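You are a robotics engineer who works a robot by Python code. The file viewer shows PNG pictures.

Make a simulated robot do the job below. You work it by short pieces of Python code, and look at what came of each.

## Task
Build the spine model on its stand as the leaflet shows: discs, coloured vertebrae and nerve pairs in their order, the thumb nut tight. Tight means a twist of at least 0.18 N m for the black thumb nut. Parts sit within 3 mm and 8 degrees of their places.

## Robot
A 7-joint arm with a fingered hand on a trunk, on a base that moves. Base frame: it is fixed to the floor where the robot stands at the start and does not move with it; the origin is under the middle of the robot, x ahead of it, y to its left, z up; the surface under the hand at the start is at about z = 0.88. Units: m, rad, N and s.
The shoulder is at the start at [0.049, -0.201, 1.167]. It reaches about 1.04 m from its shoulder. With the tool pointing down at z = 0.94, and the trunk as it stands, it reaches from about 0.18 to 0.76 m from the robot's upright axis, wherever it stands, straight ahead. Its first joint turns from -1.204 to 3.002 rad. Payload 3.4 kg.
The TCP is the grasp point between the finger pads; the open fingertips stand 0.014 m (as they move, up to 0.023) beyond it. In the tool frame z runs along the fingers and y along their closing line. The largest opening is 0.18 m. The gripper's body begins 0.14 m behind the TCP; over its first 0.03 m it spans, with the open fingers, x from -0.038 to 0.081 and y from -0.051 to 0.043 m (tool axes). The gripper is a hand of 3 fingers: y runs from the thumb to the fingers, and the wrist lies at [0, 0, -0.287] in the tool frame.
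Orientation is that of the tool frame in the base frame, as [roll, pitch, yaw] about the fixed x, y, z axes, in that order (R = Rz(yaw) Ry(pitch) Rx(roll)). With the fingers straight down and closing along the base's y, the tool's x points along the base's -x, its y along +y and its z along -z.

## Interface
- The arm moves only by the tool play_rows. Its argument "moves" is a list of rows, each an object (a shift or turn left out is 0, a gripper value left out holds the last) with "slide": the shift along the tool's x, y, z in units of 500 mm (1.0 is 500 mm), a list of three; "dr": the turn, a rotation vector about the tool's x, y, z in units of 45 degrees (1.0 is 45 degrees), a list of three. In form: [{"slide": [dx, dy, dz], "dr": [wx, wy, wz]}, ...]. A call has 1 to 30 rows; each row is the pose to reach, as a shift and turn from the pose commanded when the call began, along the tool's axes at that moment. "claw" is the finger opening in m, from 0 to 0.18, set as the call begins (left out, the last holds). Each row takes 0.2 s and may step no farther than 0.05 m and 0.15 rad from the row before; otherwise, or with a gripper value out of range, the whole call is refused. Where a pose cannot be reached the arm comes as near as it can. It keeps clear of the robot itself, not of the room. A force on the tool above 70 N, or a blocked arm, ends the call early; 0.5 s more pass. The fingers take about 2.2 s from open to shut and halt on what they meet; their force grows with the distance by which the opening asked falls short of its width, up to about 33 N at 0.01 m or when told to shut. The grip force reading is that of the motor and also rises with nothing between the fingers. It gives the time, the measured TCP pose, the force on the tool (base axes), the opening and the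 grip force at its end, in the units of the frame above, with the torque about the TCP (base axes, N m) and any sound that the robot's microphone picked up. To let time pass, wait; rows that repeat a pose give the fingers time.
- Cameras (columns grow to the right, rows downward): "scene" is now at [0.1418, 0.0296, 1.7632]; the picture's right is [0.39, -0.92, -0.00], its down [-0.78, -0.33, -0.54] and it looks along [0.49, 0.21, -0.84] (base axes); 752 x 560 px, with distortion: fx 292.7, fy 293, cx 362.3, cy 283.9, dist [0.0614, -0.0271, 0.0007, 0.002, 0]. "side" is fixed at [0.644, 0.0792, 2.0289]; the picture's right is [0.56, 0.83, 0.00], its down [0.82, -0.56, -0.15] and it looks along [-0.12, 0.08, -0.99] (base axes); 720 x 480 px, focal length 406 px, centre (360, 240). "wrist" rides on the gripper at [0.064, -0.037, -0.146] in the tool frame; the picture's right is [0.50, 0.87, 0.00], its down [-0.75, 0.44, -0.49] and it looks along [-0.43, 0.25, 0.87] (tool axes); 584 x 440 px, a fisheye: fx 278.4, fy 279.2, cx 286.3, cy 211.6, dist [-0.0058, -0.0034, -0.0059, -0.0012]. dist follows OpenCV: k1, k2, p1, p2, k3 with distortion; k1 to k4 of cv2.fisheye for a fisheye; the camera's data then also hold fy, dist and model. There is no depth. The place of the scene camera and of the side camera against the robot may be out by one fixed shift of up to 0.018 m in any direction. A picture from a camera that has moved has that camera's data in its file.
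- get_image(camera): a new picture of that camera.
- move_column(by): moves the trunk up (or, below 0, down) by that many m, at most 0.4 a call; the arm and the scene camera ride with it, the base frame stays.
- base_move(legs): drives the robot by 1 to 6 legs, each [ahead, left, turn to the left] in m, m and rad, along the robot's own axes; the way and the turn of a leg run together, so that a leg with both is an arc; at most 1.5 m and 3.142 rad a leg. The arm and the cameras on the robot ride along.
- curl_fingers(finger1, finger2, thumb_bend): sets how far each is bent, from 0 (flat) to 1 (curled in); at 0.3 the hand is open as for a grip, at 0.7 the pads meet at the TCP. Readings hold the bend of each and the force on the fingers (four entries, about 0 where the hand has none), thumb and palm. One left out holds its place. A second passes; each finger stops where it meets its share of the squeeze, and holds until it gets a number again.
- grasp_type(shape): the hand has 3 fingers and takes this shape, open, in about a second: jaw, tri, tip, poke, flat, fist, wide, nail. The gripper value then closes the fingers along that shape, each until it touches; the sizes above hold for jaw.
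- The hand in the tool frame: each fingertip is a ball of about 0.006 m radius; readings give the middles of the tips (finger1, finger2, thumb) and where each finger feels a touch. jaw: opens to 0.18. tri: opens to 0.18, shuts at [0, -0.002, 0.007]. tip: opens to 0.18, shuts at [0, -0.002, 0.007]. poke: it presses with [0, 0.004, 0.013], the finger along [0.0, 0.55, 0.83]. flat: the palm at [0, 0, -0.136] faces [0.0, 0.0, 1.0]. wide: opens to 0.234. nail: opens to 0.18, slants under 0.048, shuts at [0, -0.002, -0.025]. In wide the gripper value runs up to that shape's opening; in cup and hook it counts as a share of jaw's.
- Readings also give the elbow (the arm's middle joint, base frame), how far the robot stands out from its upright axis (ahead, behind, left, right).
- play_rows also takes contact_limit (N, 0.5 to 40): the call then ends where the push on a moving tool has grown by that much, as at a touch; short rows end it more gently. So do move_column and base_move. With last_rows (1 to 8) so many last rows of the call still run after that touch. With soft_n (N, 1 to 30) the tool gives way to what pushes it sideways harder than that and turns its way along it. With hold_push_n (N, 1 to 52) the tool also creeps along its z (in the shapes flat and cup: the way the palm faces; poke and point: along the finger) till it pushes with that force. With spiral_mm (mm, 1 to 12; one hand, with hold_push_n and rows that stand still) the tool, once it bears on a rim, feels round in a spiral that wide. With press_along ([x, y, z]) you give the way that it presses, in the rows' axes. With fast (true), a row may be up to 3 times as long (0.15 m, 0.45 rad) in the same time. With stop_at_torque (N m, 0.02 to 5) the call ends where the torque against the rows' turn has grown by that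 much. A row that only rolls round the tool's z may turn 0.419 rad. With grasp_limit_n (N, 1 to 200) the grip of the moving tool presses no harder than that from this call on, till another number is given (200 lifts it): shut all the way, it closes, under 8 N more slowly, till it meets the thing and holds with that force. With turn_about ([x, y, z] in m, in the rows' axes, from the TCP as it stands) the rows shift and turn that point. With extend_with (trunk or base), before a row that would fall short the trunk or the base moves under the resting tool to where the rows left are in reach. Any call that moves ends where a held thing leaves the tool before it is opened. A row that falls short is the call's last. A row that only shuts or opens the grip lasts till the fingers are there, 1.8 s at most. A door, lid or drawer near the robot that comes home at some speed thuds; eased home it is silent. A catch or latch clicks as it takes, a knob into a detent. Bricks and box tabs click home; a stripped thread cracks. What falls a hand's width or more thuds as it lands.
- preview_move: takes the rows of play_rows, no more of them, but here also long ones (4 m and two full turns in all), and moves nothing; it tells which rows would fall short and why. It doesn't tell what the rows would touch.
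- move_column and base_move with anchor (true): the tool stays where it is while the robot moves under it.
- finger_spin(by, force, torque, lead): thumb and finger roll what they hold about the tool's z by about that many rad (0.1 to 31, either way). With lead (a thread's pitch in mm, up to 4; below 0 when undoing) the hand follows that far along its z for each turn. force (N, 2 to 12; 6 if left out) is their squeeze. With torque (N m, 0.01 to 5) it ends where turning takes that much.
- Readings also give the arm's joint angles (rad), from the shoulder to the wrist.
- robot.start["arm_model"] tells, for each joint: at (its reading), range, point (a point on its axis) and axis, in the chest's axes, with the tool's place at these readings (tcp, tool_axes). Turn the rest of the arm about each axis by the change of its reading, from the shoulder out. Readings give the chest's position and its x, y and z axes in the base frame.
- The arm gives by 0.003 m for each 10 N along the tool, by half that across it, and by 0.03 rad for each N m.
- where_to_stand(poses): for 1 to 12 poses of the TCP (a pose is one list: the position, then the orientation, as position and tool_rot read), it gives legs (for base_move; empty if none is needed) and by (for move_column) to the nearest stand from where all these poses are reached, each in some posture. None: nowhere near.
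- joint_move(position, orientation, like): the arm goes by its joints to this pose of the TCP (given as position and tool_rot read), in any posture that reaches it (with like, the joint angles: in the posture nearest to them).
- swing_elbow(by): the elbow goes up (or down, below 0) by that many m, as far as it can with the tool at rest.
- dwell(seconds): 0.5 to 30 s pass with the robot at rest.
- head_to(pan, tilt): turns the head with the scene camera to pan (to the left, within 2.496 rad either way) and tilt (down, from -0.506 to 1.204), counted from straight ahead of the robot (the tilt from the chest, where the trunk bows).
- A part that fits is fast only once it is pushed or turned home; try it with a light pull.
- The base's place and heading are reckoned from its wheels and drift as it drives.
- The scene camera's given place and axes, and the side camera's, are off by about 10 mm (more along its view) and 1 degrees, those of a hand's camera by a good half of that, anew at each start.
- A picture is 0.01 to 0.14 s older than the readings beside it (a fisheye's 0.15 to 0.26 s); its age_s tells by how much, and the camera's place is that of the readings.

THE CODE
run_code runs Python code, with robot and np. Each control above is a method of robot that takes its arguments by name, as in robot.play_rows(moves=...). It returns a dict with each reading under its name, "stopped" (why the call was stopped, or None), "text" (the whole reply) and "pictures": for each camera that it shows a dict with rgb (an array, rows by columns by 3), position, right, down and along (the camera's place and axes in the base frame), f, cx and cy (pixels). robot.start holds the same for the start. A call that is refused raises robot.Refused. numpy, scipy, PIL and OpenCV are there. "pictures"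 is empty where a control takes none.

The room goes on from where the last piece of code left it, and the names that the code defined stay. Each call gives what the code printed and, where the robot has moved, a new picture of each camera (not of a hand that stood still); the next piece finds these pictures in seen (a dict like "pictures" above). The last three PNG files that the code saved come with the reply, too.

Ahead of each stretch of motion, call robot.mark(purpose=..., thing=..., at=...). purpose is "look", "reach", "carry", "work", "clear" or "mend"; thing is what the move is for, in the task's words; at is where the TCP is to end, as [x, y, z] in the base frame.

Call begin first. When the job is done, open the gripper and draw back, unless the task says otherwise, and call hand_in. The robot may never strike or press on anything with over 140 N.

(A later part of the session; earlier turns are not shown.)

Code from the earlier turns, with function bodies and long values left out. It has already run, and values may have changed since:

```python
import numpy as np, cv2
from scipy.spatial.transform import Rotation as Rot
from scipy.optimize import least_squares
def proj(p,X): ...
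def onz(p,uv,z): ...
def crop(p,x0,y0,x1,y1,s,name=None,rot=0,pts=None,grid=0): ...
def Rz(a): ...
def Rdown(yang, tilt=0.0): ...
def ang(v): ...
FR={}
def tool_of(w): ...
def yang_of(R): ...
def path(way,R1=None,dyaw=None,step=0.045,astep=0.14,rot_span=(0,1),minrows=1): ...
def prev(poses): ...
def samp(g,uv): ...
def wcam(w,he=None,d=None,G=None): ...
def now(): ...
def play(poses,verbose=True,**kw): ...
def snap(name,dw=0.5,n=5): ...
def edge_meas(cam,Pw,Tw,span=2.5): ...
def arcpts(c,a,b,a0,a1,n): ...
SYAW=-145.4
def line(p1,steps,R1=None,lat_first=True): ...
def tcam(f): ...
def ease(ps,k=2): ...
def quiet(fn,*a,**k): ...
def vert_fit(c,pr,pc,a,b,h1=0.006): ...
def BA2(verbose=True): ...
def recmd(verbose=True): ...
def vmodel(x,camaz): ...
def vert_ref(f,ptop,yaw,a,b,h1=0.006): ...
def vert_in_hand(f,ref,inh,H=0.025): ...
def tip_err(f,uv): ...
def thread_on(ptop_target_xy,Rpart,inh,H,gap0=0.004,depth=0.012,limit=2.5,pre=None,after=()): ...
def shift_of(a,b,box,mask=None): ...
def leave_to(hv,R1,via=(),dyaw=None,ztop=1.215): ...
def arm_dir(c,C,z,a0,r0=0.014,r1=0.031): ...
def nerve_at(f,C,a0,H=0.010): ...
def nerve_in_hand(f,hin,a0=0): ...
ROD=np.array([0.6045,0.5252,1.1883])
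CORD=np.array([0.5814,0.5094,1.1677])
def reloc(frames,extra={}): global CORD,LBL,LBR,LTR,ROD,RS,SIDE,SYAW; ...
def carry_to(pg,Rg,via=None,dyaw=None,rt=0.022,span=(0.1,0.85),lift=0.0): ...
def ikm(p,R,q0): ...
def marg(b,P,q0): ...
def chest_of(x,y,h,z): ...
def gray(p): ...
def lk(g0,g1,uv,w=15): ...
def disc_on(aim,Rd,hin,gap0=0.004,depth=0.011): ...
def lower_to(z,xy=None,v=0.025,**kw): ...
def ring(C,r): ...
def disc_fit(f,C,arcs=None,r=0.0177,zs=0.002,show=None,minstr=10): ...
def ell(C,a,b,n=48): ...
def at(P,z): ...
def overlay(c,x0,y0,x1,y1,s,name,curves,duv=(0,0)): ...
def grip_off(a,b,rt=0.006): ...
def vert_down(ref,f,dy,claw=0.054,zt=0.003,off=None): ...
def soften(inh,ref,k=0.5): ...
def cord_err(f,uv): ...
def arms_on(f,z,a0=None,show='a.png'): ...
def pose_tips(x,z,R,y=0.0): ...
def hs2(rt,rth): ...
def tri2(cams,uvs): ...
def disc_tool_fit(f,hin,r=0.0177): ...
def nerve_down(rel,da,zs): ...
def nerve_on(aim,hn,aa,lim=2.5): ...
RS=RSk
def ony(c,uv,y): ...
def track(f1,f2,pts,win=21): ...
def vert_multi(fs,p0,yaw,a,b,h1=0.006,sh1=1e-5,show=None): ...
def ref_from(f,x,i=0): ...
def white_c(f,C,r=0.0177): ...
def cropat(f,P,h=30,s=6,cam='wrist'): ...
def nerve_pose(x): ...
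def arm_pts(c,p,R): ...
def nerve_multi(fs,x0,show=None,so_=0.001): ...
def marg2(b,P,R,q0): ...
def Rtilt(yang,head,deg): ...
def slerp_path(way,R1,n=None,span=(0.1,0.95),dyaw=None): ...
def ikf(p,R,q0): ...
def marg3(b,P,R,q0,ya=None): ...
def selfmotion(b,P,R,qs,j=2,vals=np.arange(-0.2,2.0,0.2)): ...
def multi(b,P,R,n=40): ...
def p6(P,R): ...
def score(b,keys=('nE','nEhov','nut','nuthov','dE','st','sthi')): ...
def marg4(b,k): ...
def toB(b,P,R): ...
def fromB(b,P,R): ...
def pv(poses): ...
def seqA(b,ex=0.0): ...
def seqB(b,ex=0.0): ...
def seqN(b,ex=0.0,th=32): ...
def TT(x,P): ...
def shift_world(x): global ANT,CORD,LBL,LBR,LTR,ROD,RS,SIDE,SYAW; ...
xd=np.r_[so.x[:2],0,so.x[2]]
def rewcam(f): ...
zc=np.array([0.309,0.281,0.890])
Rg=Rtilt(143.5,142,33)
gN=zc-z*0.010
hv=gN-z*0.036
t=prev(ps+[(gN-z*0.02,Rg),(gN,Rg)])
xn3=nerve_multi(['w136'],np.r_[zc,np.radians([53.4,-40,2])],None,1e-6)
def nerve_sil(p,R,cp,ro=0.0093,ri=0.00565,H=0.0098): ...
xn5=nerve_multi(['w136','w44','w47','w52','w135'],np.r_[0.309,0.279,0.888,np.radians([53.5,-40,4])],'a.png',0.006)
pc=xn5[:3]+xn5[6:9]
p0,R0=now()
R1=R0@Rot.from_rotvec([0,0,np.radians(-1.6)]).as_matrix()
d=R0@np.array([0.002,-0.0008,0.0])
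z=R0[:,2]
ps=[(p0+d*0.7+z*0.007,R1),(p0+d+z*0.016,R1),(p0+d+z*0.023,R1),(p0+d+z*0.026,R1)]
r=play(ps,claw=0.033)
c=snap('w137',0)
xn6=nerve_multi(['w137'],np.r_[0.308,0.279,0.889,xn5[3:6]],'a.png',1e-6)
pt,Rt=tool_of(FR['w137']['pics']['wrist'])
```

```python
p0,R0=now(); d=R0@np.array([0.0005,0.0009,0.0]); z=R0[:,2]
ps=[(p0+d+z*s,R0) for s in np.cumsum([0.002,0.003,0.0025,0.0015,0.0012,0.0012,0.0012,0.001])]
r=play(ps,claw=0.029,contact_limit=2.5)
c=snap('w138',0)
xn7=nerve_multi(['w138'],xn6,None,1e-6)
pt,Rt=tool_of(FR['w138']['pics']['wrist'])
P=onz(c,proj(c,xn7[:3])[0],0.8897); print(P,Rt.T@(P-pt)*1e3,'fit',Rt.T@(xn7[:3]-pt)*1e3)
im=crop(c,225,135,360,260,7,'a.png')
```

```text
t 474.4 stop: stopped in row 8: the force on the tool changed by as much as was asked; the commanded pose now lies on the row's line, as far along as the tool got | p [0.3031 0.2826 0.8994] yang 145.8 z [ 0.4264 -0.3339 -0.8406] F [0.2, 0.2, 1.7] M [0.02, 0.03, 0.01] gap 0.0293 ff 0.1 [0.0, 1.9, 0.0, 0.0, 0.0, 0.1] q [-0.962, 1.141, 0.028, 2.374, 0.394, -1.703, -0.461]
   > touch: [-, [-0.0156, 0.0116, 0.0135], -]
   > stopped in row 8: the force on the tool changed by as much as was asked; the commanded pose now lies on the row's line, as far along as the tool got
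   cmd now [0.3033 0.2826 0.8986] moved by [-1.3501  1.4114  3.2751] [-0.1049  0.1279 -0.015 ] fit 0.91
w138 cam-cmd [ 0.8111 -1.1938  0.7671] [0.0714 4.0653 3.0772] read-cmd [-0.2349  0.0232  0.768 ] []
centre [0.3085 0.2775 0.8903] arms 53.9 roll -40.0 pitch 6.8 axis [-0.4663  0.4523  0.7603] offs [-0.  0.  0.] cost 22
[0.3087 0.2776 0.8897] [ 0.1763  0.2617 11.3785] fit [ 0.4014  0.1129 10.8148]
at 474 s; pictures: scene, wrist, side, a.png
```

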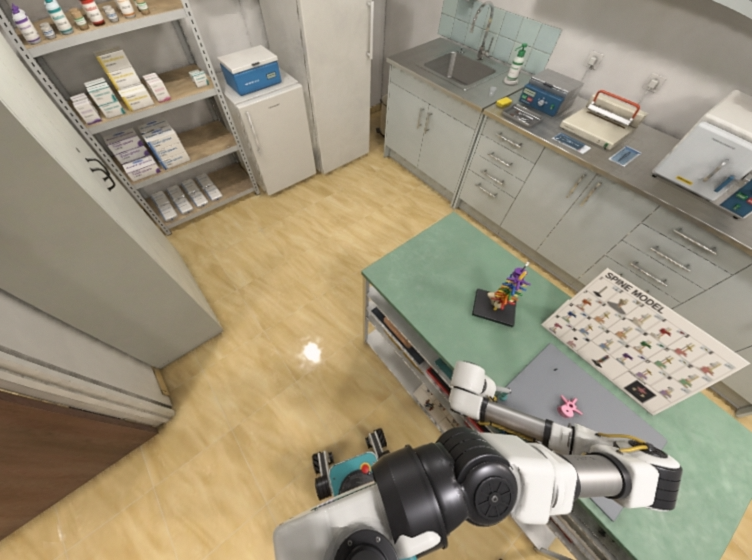

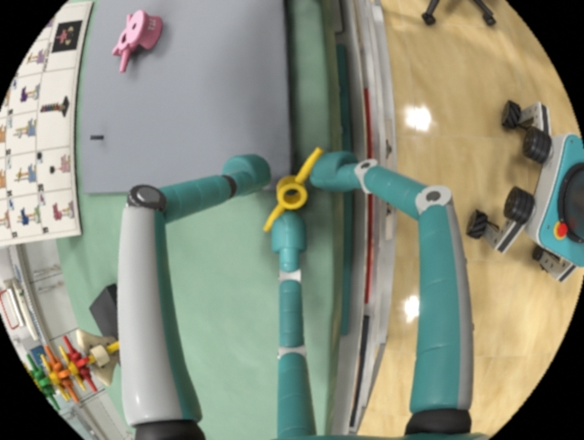

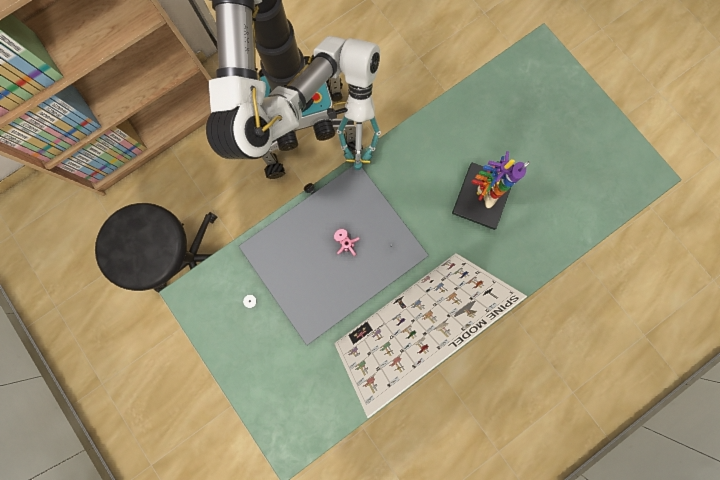

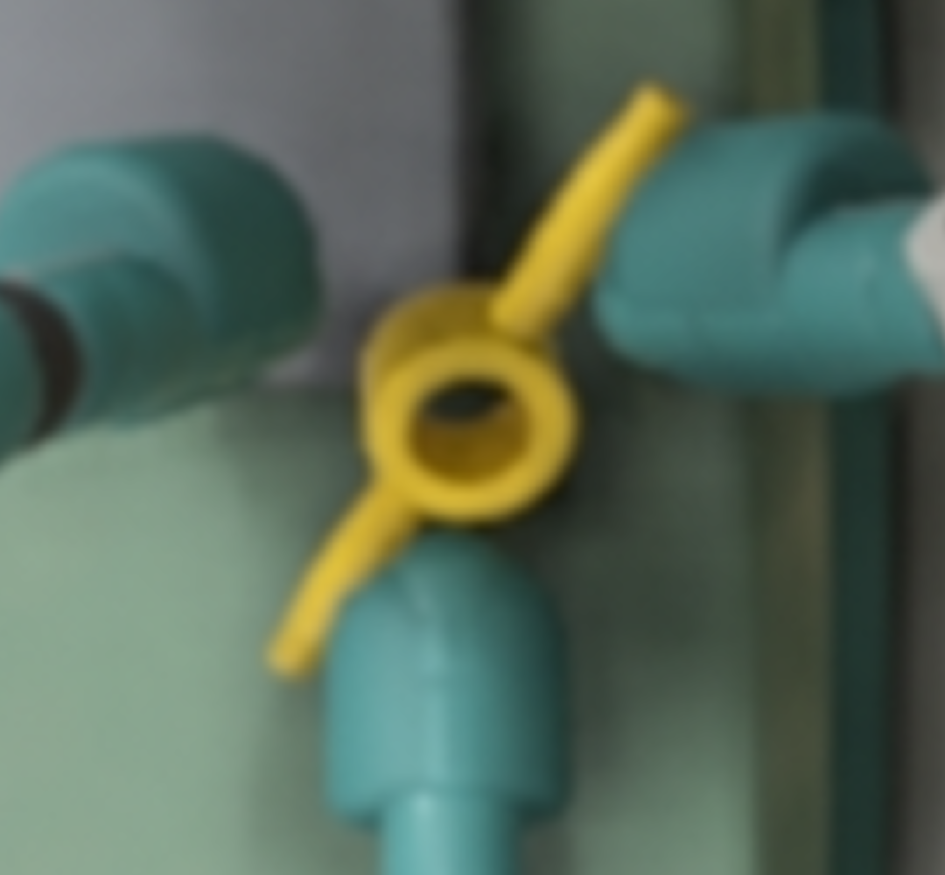

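```python
p0,R0=now(); z=R0[:,2]
r=play([(p0,R0),(p0+z*0.0003,R0),(p0+z*0.001,R0)],claw=0.0235)
p0=now()[0]
r=play([(p0,R0),(p0+z*0.0002,R0),(p0+z*0.0005,R0)]+[(p0+z*0.0007,R0)]*3,claw=0,grasp_limit_n=4.5)
ff=r['finger forces']
if min(ff[0],ff[1],ff[4])<2: r=play([now()]*3)
c=snap('w139',0)
xn8=nerve_multi(['w139'],xn7,'b.png',1e-6)
pt,Rt=tool_of(FR['w139']['pics']['wrist'])
print('fit',Rt.T@(xn8[:3]-pt)*1e3,'ring axis in tool',Rt.T@nerve_pose(xn8)[1][:,2],'arms in tool',Rt.T@nerve_pose(xn8)[1][:,0])
im=crop(c,225,135,360,260,7,'a.png')
```

```text
t 475.5 stop: None | p [0.3027 0.2832 0.8994] yang 145.9 z [ 0.4254 -0.3353 -0.8406] F [0.2, 0.0, 1.0] M [0.04, -0.02, -0.03] gap 0.0244 ff 0.1 [0.1, 1.1, 0.0, 0.1, 0.0, 0.0] q [-0.955, 1.143, 0.021, 2.374, 0.394, -1.703, -0.457]
   > touch: [-, [-0.0131, 0.0124, 0.0142], -]
t 477.1 stop: None | p [0.3031 0.2828 0.8991] yang 146.0 z [ 0.4261 -0.3344 -0.8406] F [-0.6, 1.5, 2.2] M [0.01, 0.03, -0.01] gap 0.0137 ff 4.9 [4.9, 4.4, 0.1, 0.1, 5.1, 0.1] q [-0.958, 1.143, 0.023, 2.372, 0.393, -1.702, -0.459]
   > mean force: [-0.74, 0.79, 1.44]
   > touch: [[0.008, 0.005, 0.0082], [-0.0077, 0.0044, 0.0075], [0.0004, -0.0087, 0.0087]]
w139 cam-cmd [-0.4825 -0.9248  0.3109] [0.071 3.821 3.06 ] read-cmd [-0.9643  0.7934  1.8938] ['mean force: [-0.74, 0.79, 1.44]']
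centre [0.3089 0.2758 0.8892] arms 51.8 roll -45.9 pitch 4.8 axis [-0.5289  0.4899  0.693 ] offs [-0.  0. -0.] cost 33
fit [ 1.0042 -1.7216 11.0038] ring axis in tool [-0.0732  0.2243 -0.9718] arms in tool [-0.9973 -0.0147  0.0717]
at 477 s; pictures: scene, wrist, side, b.png, a.png
```

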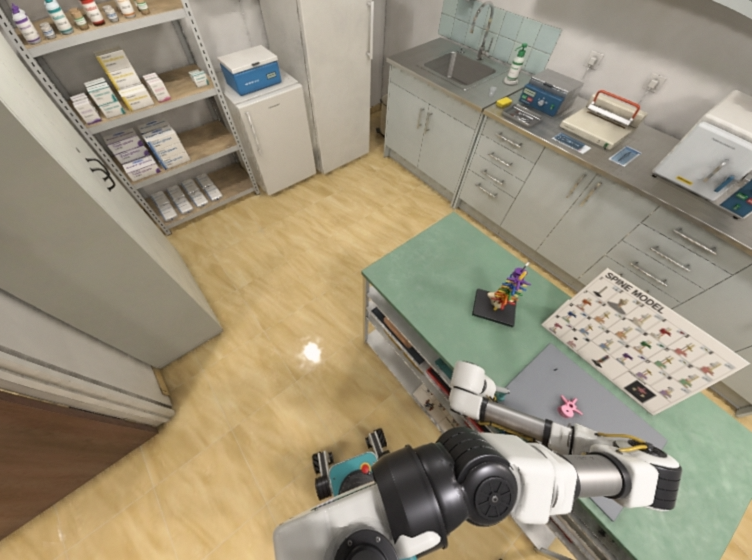

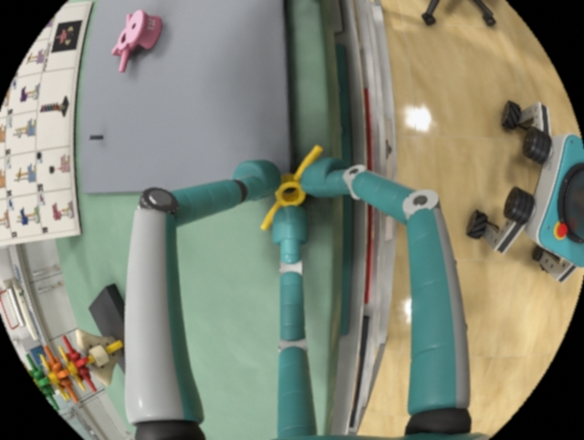

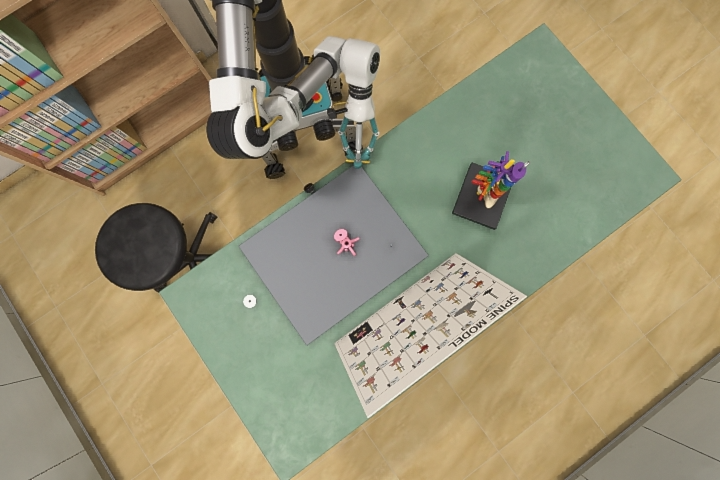

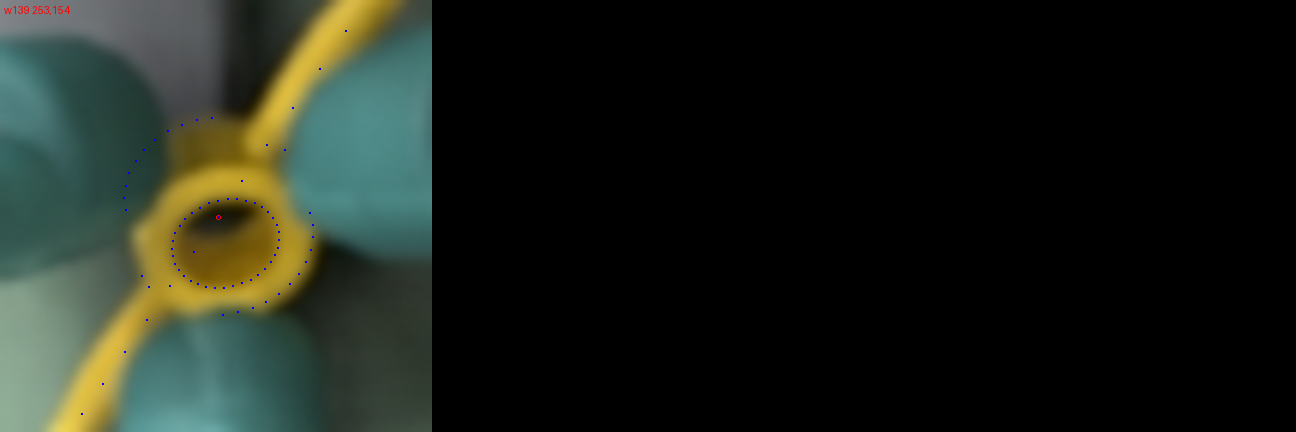

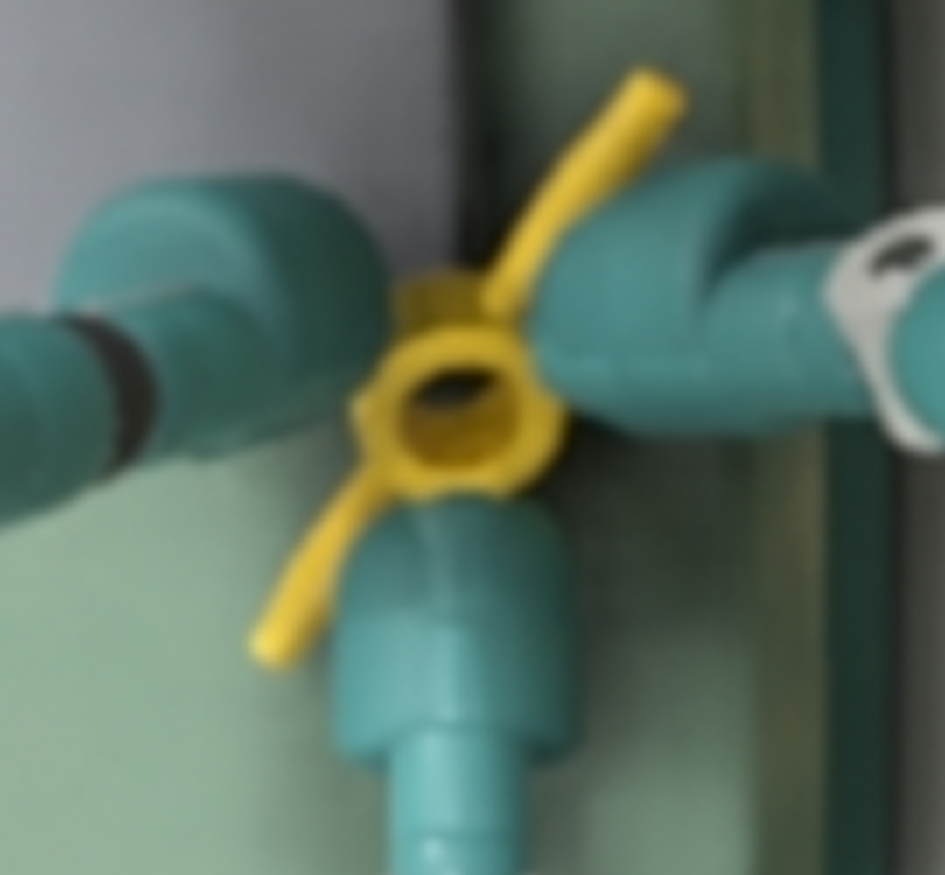

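```python
p0,R0=now(); z=R0[:,2]; u=np.array([0,0,1.0])-0.3*z; u/=np.linalg.norm(u)
robot.mark(purpose='carry',thing='nerve pair',at=[float(CORD[0]),float(CORD[1]),1.142])
ps=[(p0+u*s,R0) for s in (0.003,0.008,0.016,0.022)]
assert 'every row' in prev(ps)
r=play(ps)
c=snap('w140',0)
pt,Rt=tool_of(FR['w140']['pics']['wrist'])
def nerve_tool(f,x0=None,show=None):
    """pose of the held nerve in the tool frame: centre, rotation (x along arms, z ring axis pointing to the palm)"""
    q=tcam(f); R0_=np.diag([-1.,1,-1]); x=np.array([0.001,-0.0015,0.011,0,0,0.]) if x0 is None else np.array(x0,float)
    def pose(x): return x[:3],Rot.from_rotvec(x[3:6]).as_matrix()@R0_
    rgb=q['rgb'].astype(float); yel=np.clip((rgb[...,0]+rgb[...,1])/2-rgb[...,2],0,None)*(rgb[...,0]>rgb[...,1]*0.95)
    for k in range(8):
        p,R=pose(x); P,T1=nerve_sil(p,R,q['position']); u,nrm,off,stg=edge_meas(q,P,T1,2.5 if k<4 else 1.5); Pm=(P-p)@R
        inner=np.linalg.norm(Pm[:,:2],axis=1)<0.007
        tips=np.array(FR[f]['r']['fingertips']); az=np.degrees(np.arctan2(P[:,1]-p[1],P[:,0]-p[0])); near=np.min([np.abs((az-a+180)%360-180) for a in (30,150,270)],0)
        w=np.clip(stg/20,0,1)*(stg>6)*(inner|(near>38)); tg=u+nrm*off[:,None]
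        A=[]
        for t in (-0.032,-0.030,-0.028,0.028,0.030,0.032):
            uu=proj(q,p+t*R[:,0])[0]; d=proj(q,p+(t+1e-4)*R[:,0])[0]-uu; d/=np.linalg.norm(d); n=np.array([d[1],-d[0]])
            s=np.linspace(-10,10,81); y=samp(yel,uu+s[:,None]*n); ww=np.clip(y-0.5*y.max(),0,None); A.append((t,uu+n*(ww*s).sum()/ww.sum(),n))
        E=[]
        for t in (-1,1):
            s=np.linspace(0.028,0.044,81); y=samp(yel,proj(q,p+t*s[:,None]*R[:,0])); i=np.where(y>0.5*y[:15].mean())[0].max(); E.append(proj(q,p+t*s[i]*R[:,0])[0])
        def fun(y):
            p,R=pose(y); o=[w*((proj(q,p+Pm@R.T)-tg)*nrm).sum(1)/0.2,[(proj(q,p+t*R[:,0])[0]-uu)@n/0.3 for t,uu,n in A],[(y[2]-0.0105)/0.001]]
            return np.concatenate(o)
        so=least_squares(fun,x,loss='cauchy',x_scale=1e-3); x=so.x
    p,R=pose(x); sd=np.sqrt(np.diag(np.linalg.inv(so.jac.T@so.jac)))
    print(f,'centre',p*1e3,'rot',np.degrees(x[3:]),'sd',np.degrees(sd[3:]),'axis',R[:,2],'cost %.0f'%so.cost)
    if show: crop(q,235,140,345,245,9,show,pts=np.r_[proj(q,p+Pm@R.T)[w>0],[a[1] for a in A],E])
    return x,(p,R)
for f in ('w113','w114','w115','w116'): nerve_tool(f,[0,-0.001,0.0105,0,0,0])
nerve_tool('w139',[0.001,-0.0015,0.011,0.22,0.07,0])
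xt,inhn=nerve_tool('w140',[0.001,-0.0015,0.011,0.22,0.07,0],'a.png')
```

```text
t 478.5 stop: None | p [0.3023 0.2841 0.9185] yang 146.0 z [ 0.4261 -0.3344 -0.8406] F [0.0, -0.2, -0.1] M [-0.01, -0.01, -0.02] gap 0.0136 ff 4.6 [4.8, 4.0, 0.0, 0.1, 4.8, 0.1] q [-1.002, 1.134, 0.105, 2.424, 0.417, -1.745, -0.478]
   > touch: [[0.008, 0.0048, 0.0088], [-0.0081, 0.0041, 0.0069], [0.001, -0.0086, 0.0082]]
w140 cam-cmd [-0.8984 -0.6562  0.8983] [0.8081 4.0015 4.6228] read-cmd [ 0.4792  0.3396 -0.5211] []
w113 centre [ 0.1619 -0.1474 11.1164] rot [ 1.2015  2.5245 -0.8108] sd [0.8407 0.851  0.2929] axis [-0.0439  0.0213 -0.9988] cost 5
w114 centre [ 0.6338 -1.1896 10.245 ] rot [2.5246 2.2237 0.1185] sd [0.7765 0.8479 0.2902] axis [-0.0388  0.044  -0.9983] cost 4
w115 centre [ 0.1228 -1.5337 11.1789] rot [ 2.7293 -3.6976  1.246 ] sd [0.9418 1.1606 0.4241] axis [ 0.0639  0.0483 -0.9968] cost 8
w116 centre [ 1.825  -2.152  10.7597] rot [ 2.0529 10.3029 -1.2259] sd [1.3676 1.7429 0.4969] axis [-0.1784  0.0375 -0.9832] cost 20
w139 centre [ 0.9626 -1.6772 11.0201] rot [12.8188  3.6781  0.5709] sd [0.8996 1.2214 0.5541] axis [-0.0647  0.2214 -0.973 ] cost 18
w140 centre [ 0.0175 -0.8881 13.4713] rot [9.0429 1.1497 0.3168] sd [0.8766 0.8909 0.4834] axis [-0.0204  0.1571 -0.9874] cost 11
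at 478 s; pictures: scene, wrist, side, a.png
```

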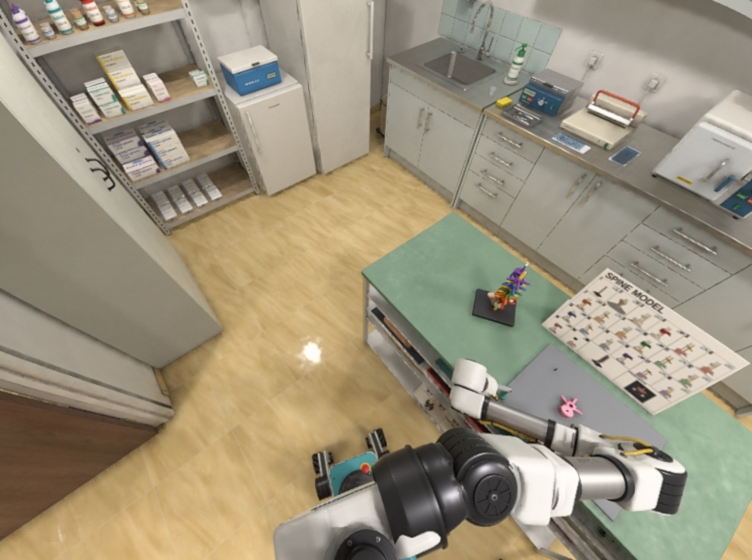

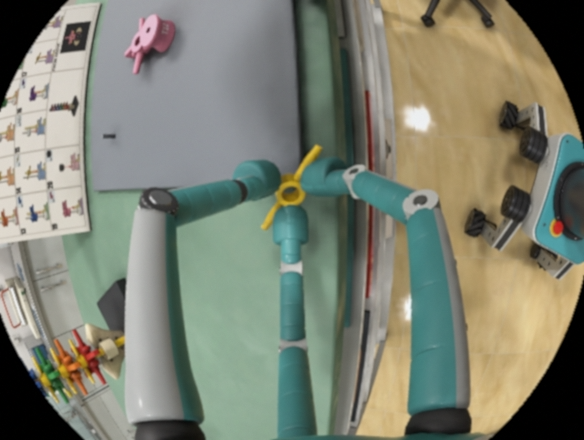

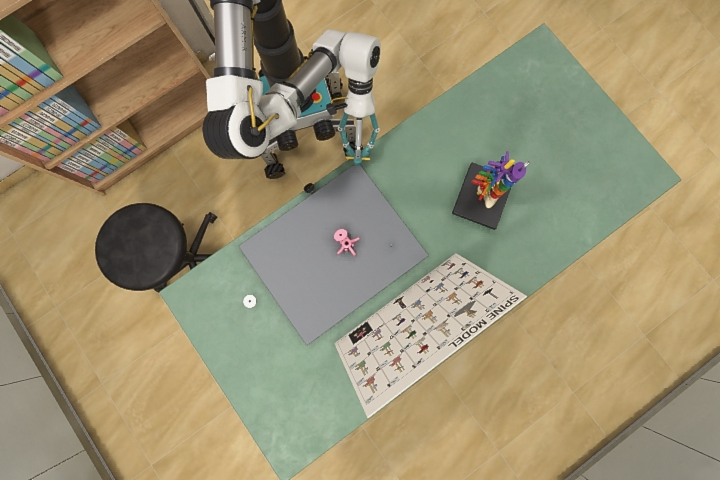

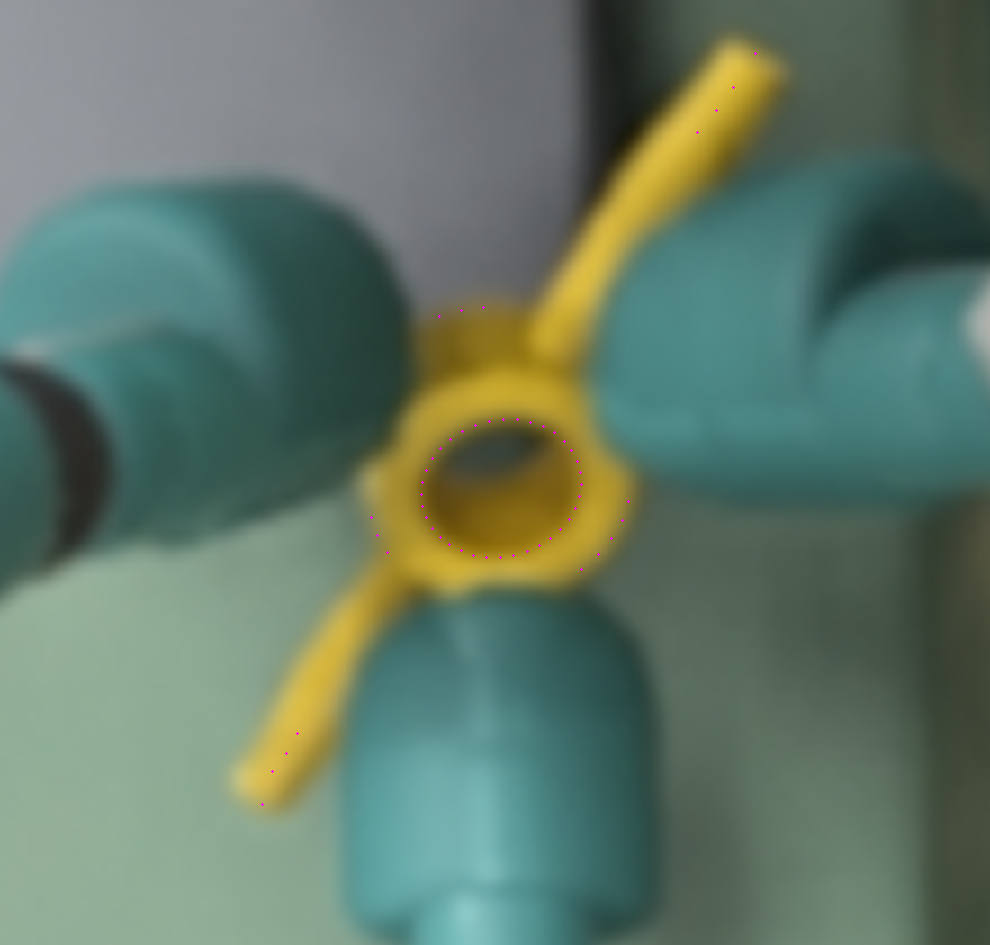

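```python
Rin=Rot.from_rotvec(np.radians([10,1,0.4])).as_matrix()@np.diag([-1.,1,-1]); cin=np.array([0.0006,-0.0014,0.0118])
# part frame wanted at the stand: z up, x along the arms; tool close to Rdown(SYAW+180)
Rpart=Rdown(SYAW+180)@np.diag([-1.,1,-1]); Rn=Rpart@Rin.T; print(yang_of(Rn),Rn[:,2])
pg=CORD+[0,0.001,0.053]-Rn@cin
ps=carry_to(pg,Rn,[[0.335,0.305,0.96],[0.44,0.40,1.12],[0.52,0.465,1.212]],dyaw=yang_of(Rn)-146,rt=0.014,span=(0.03,0.9))
print(prev(ps+[(pg-[0,0,0.045],Rn),(pg-[0,0,0.09],Rn)]).split('\n')[0])
r=play(ps)
c=snap('w141')
xt,inhn=nerve_tool('w141',xt)
u0=proj(c,CORD)[0].astype(int); overlay(c,u0[0]-60,u0[1]-55,u0[0]+60,u0[1]+65,8,'a.png',[([CORD,ROD],'red')]); print(u0)
```

```text
34.11708876253397 [ 0.1539  0.0822 -0.9847]
20 every row is in reach
 r 0.014 stand 0.035 leaf 0.273
every row is in reach
t 483.6 stop: None | p [0.5821 0.5074 1.2326] yang 34.1 z [ 0.1586  0.0842 -0.9837] F [0.8, -0.1, 0.0] M [0.01, 0.01, -0.04] gap 0.0144 ff 4.6 [4.4, 4.1, 0.1, 0.1, 4.8, 0.0] q [-0.644, 1.614, 0.881, 1.522, 1.461, -1.672, 0.632]
   > touch: [[0.0082, 0.0043, 0.0076], [-0.008, 0.0027, 0.0071], [-0.0003, -0.0101, 0.008]]
w141 cam-cmd [ 1.5594 -1.148   0.806 ] [ 0.0332 -5.7391  0.6535] read-cmd [-1.0058 -0.4673  0.5344] ['mean force: [0.09, -0.31, 0.05]']
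w141 centre [-0.0946 -1.2449 13.4639] rot [ 8.2031 -1.0974  1.8082] sd [0.784  0.9646 0.3764] axis [ 0.0168  0.143  -0.9896] cost 8
[277 153]
at 484 s; pictures: scene, wrist, side, a.png
```

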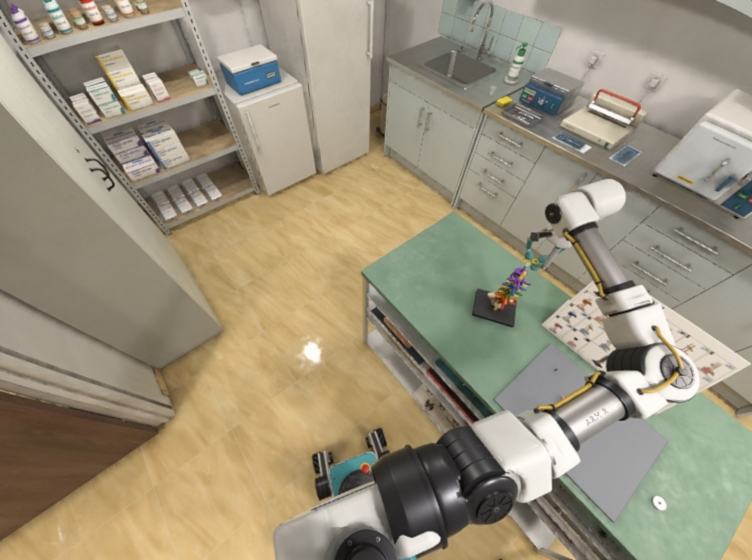

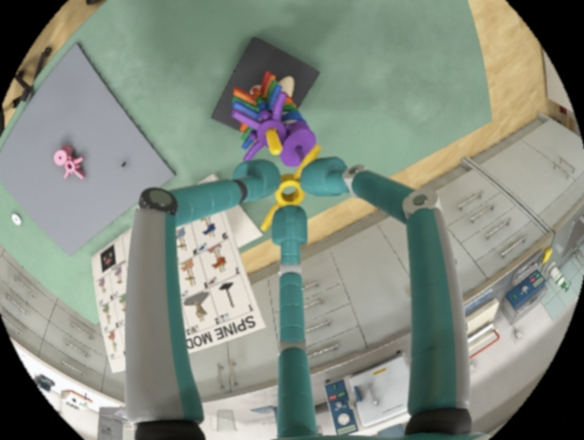

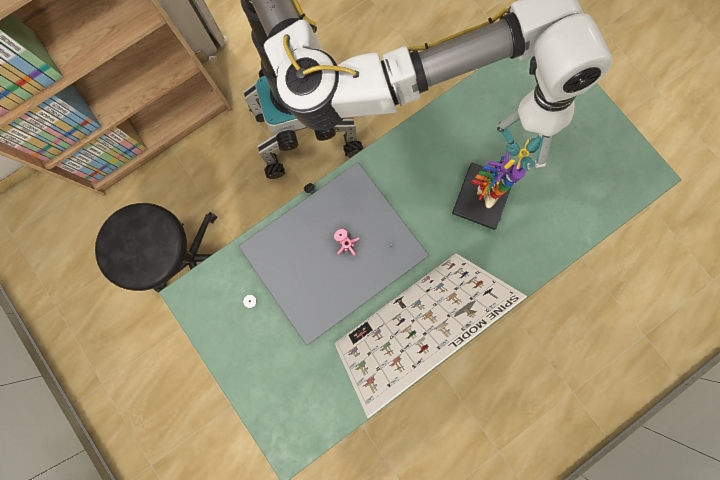

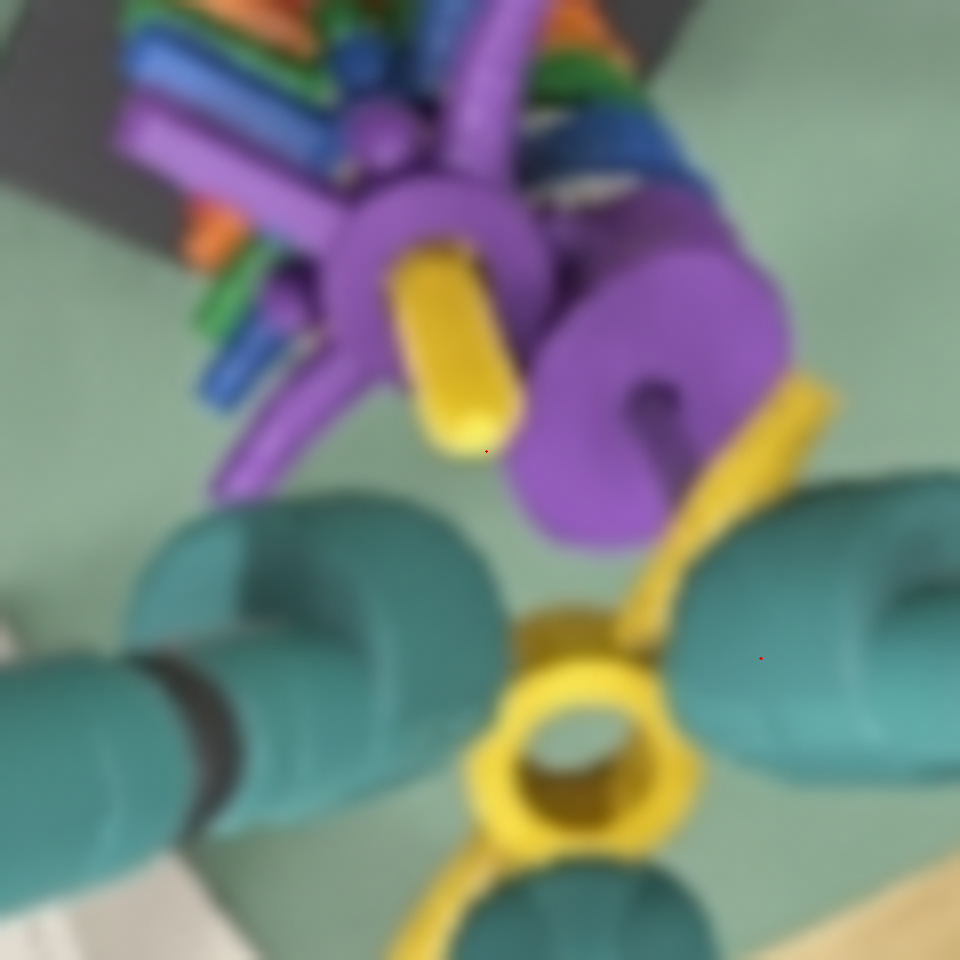

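```python
pt,Rt=tool_of(FR['w141']['pics']['wrist'])
rf=vert_ref('w141',onz(c,(217+654/8-0.5,98+407/8-0.5),1.1326),SYAW,0.015,0.0203)
cordp=rf['p']+Rz(rf['x'][2])@[0.028,0,0]
tipp=onz(c,(217+474/8-0.5,98+432/8-0.5),CORD[2])
xt2=np.r_[0.5*(xt[:3]+cin),0.5*(xt[3:]+np.radians([10,1,0.4]))]; print(xt2[:3]*1e3,np.degrees(xt2[3:]))
rc=pt+Rt@xt2[:3]
print('rod',rf['p'][:2]-ROD[:2],'cord by vertebra',(cordp-CORD)[:2]*1e3,'tip',(tipp-CORD)[:2]*1e3)
print('cord - ring',(cordp-rc)[:2]*1e3,(tipp-rc)[:2]*1e3)
# same measures in the last nerve's approach picture, for comparison
c5=wcam(FR['w115']['pics']['wrist']); u5=proj(c5,TT(-xd,CORD))[0].astype(int)
overlay(c5,u5[0]-60,u5[1]-55,u5[0]+60,u5[1]+65,8,'b.png',[([TT(-xd,CORD)],'red')])
```

```text
ref [0.6037 0.5244 1.1326] yaw -146.6 a b ro h1 [15.1406 20.5512 13.6731  3.8054] res 0.15 85
[ 0.2527 -1.3225 12.6319] [ 9.1016 -0.0487  1.1041]
rod [-0.0033  0.0014] cord by vertebra [-3.2577  1.3965] tip [-2.5064 -0.148 ]
cord - ring [-5.2746  1.7204] [-4.5233  0.176 ]
at 484 s; pictures: b.png
```

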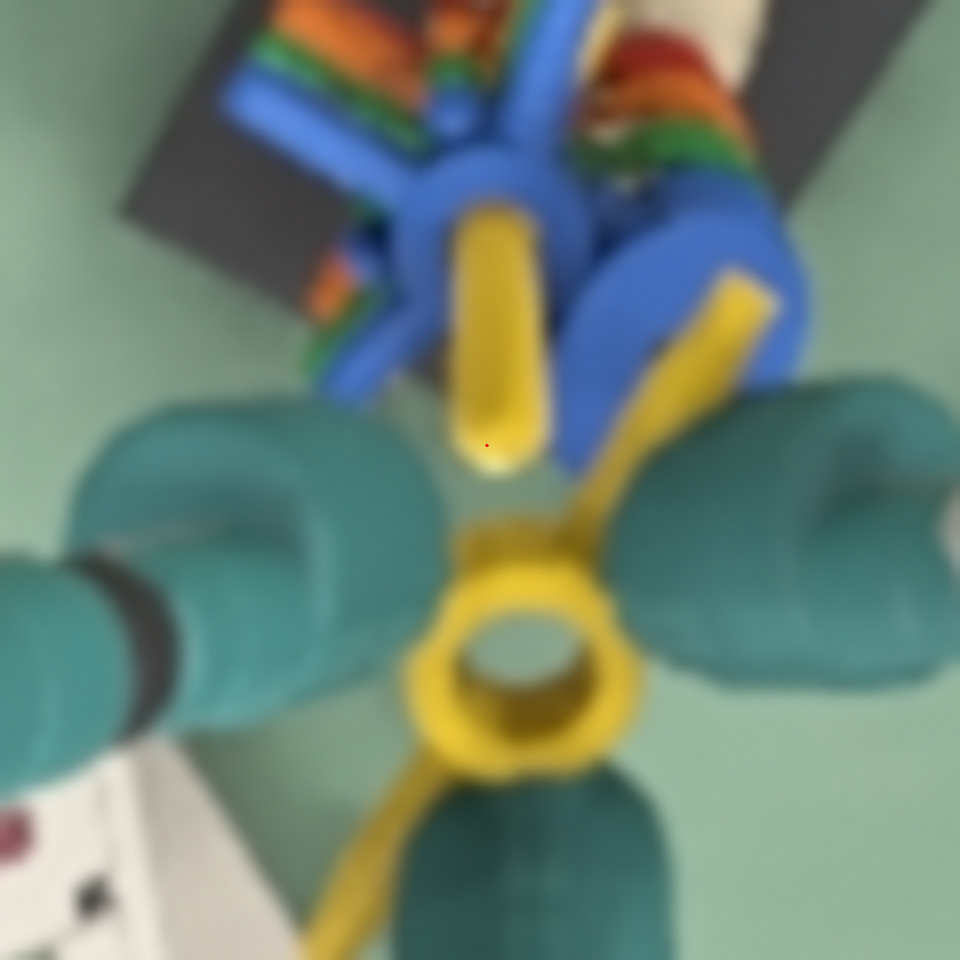

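```python
Rin=Rot.from_rotvec(xt2[3:]).as_matrix()@np.diag([-1.,1,-1]); cin=xt2[:3]; Rn=Rpart@Rin.T
p0,R0=now(); rc0=p0+R0@cin; aimc=np.r_[rc0[:2]+[-0.0048,0.0008],CORD[2]+0.005+0.005]; pg=aimc-Rn@cin
ps=ease(path([pg+[0,0,0.016],pg],Rn,step=0.016,rot_span=(0,0.5)),1)
r=play(ps)
c=snap('w142',0); pt,Rt=tool_of(FR['w142']['pics']['wrist'])
xt,inhn=nerve_tool('w142',xt)
rf=vert_ref('w142',rf['p'],SYAW,0.015,0.0203); cordp=rf['p']+Rz(rf['x'][2])@[0.028,0,0]; rc=pt+Rt@cin
print('cord - ring',(cordp-rc)[:2]*1e3,'rod',rf['p'])
overlay(c,225,125,345,245,8,'a.png',[(ell(np.r_[rc[:2],CORD[2]-0.005],0.005,0.005,16),'red'),(ell(np.r_[rc[:2],1.1266],0.0058,0.0058,16),'blue')])
```

```text
t 485.4 stop: None | p [0.5775 0.5081 1.1917] yang 34.8 z [ 0.1305  0.0907 -0.9873] F [0.1, -0.3, 0.3] M [0.0, 0.03, 0.0] gap 0.0144 ff 4.1 [4.6, 3.5, 0.1, 0.1, 5.2, 0.1] q [-0.672, 1.583, 0.834, 1.539, 1.475, -1.602, 0.625]
   > touch: [[0.0087, 0.004, 0.0083], [-0.008, 0.0032, 0.0065], [-0.0003, -0.0104, 0.008]]
w142 cam-cmd [ 0.7665 -1.7988  0.4511] [-0.5154 -2.8313  3.0128] read-cmd [-1.2008 -0.4902  1.7249] []
w142 centre [-0.0193 -1.2924 13.5464] rot [ 7.656  -0.8772  0.0375] sd [1.2569 1.239  0.5399] axis [ 0.0152  0.1332 -0.991 ] cost 11
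ref [0.606  0.5284 1.1326] yaw -132.5 a b ro h1 [18.6024 16.869  14.35   24.3132] res 0.18 44
cord - ring [7.1867 0.3515] rod [0.606  0.5284 1.1326]
at 485 s; pictures: scene, wrist, side, a.png
```

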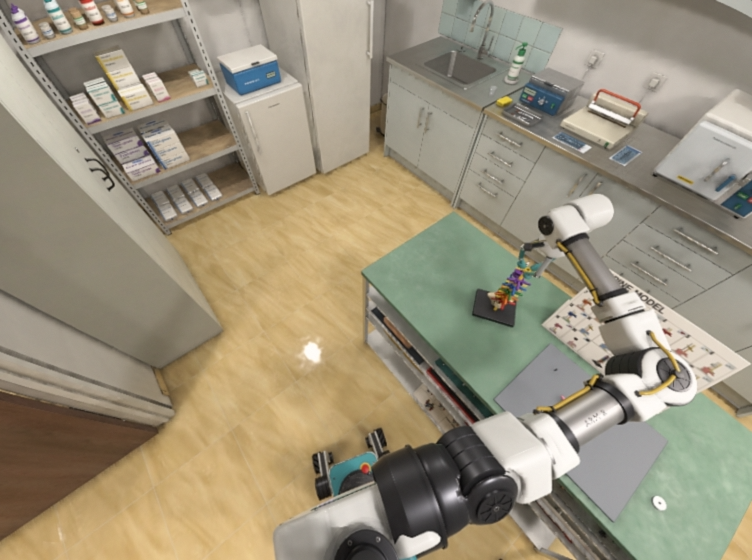

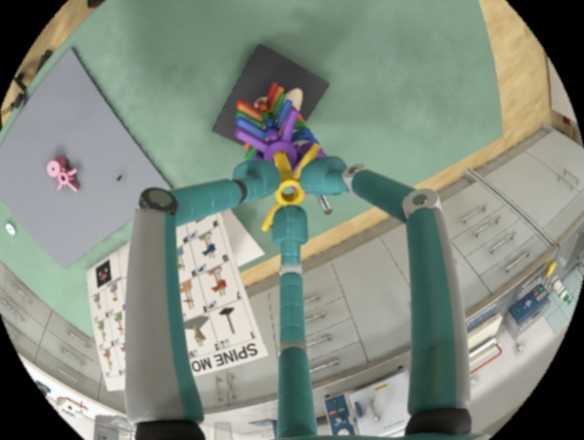

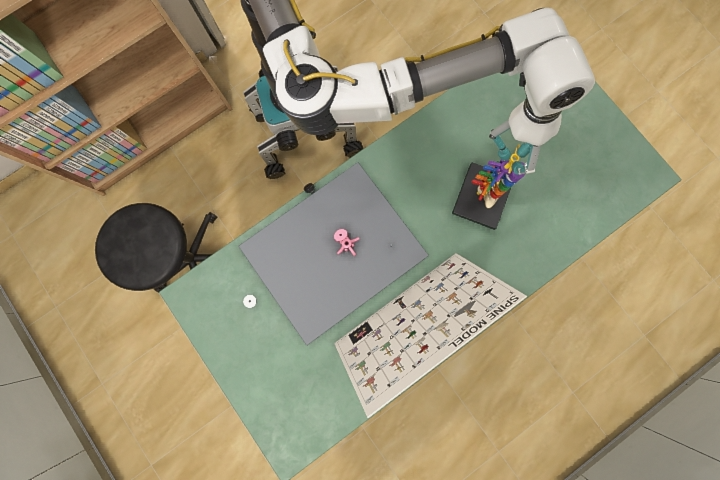

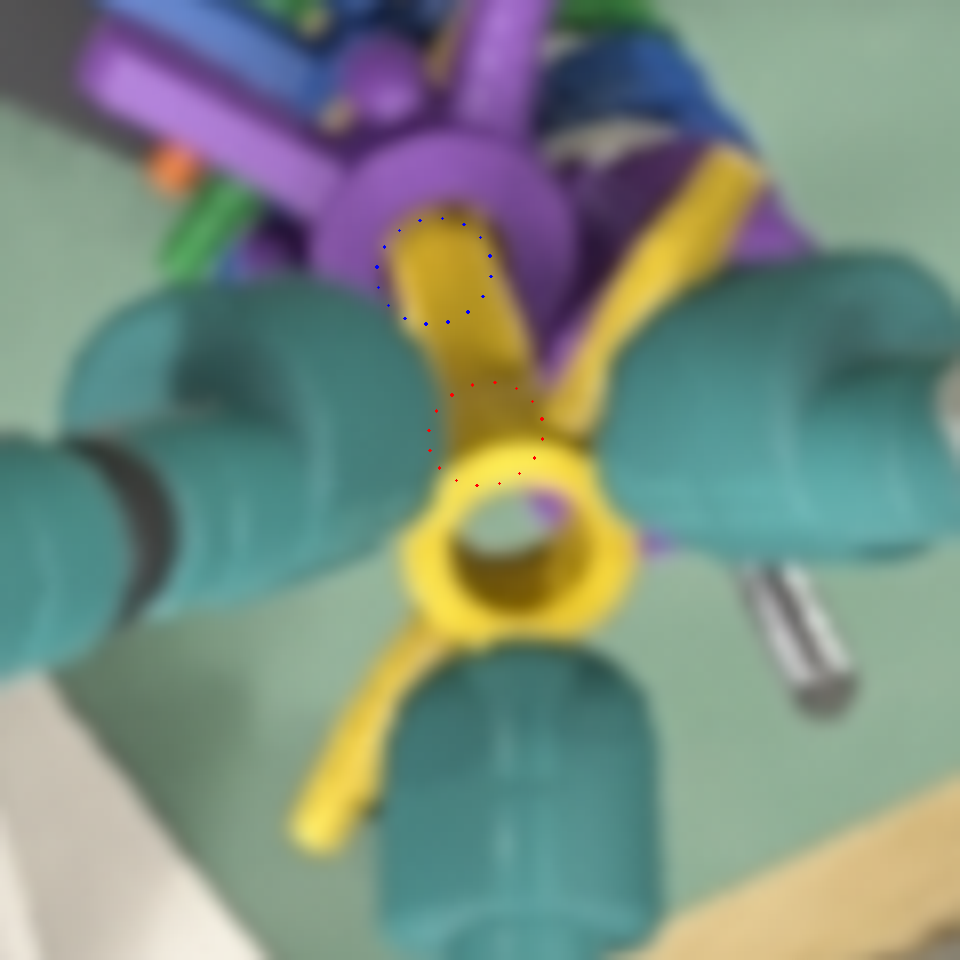

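```python
rodp=onz(c,(225+826/8-0.5,125+688/8-0.5),ROD[2]); cordp=rodp+RS@[0.028,0,0]; print('by rod tip',(cordp-rc)[:2]*1e3,rodp)
C=onz(c,(225+444/8-0.5,125+254/8-0.5),1.1266); a=ang(C-c['position'])
for k in range(3):
    P,T1=arcpts(C,0.0135,0.0135,a+180-100,a+180+100,30); u,nrm,off,stg=edge_meas(c,P,T1,2.5); tgp=u+nrm*off[:,None]; wt=np.clip(stg/15,0,1)
    so=least_squares(lambda x:wt*((proj(c,P+[x[0],x[1],0])-tgp)*nrm).sum(1),[0,0],loss='cauchy',f_scale=0.2,x_scale=1e-3); C=C+[so.x[0],so.x[1],0]
print('by purple ring',(C-rc)[:2]*1e3,C)
for cz in (0.0118,0.0135):
    q=tcam('w142'); v=xt[:3]-q['position']; cc=q['position']+v*(cz-q['position'][2])/v[2]; print(cz,cc*1e3,(pt+Rt@cc-rc)*1e3)
overlay(c,225,125,345,245,8,'a.png',[(ell(C,0.0135,0.0135,32),'red'),([rodp],'blue')])
```

```text
by rod tip [-2.7411  1.5685] [0.6005 0.5245 1.1879]
by purple ring [-0.6141  1.3342] [0.5793 0.5087 1.1266]
0.0118 [ 0.671  -1.7306 11.8   ] [-0.6802  0.038   0.7547]
0.0135 [-0.0009 -1.3041 13.5   ] [ 0.2754 -0.12   -0.8532]
at 485 s; pictures: a.png
```

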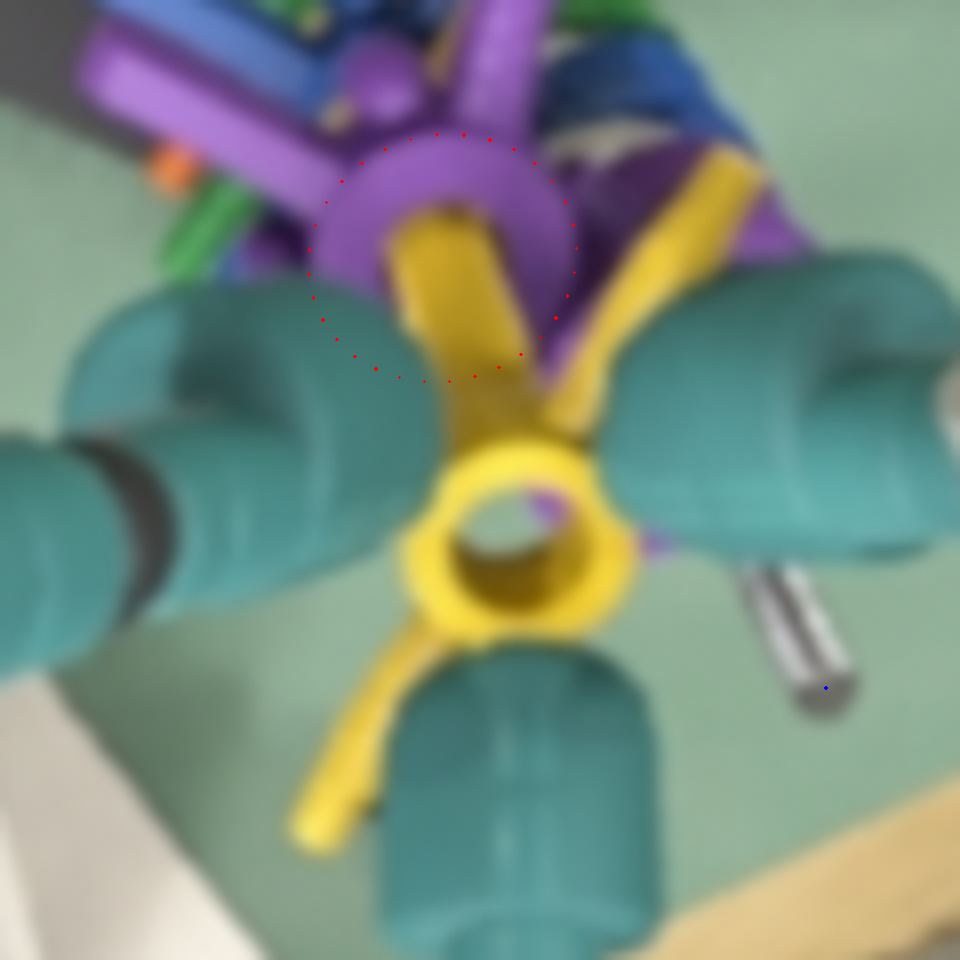

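```python
xy=now()[0][:2]+[-0.0011,0.0013]
r=play(line(xy,[0.0015]+[0.002]*7+[0.003]*4),contact_limit=2.2)
c=snap('w143',0)
im=crop(c,225,125,345,245,8,'a.png')
```

```text
t 487.4 stop: stopped in row 8: the force on the tool changed by as much as was asked; the commanded pose now lies on the row's line, as far along as the tool got | p [0.577  0.5106 1.1797] yang 34.8 z [ 0.1313  0.0912 -0.9871] F [1.3, 0.2, 0.4] M [0.02, -0.05, -0.02] gap 0.0164 ff 4.1 [4.5, 4.3, 0.0, 0.1, 4.8, 0.1] q [-0.679, 1.581, 0.815, 1.546, 1.473, -1.576, 0.632]
   > touch: [[0.0077, 0.0042, 0.008], [-0.0085, 0.0046, 0.0072], [0.0002, -0.0091, 0.0064]]
   > stopped in row 8: the force on the tool changed by as much as was asked; the commanded pose now lies on the row's line, as far along as the tool got
   cmd now [0.5774 0.51   1.1812] moved by [-0.1602  0.1416 18.7438] [-0.1657 -0.15   -0.002 ] fit 0.96
w143 cam-cmd [ 0.9112 -1.0886 -0.6068] [-0.02   -1.429   0.7646] read-cmd [-0.4406  0.5682 -1.5189] []
at 487 s; pictures: scene, wrist, side, a.png
```

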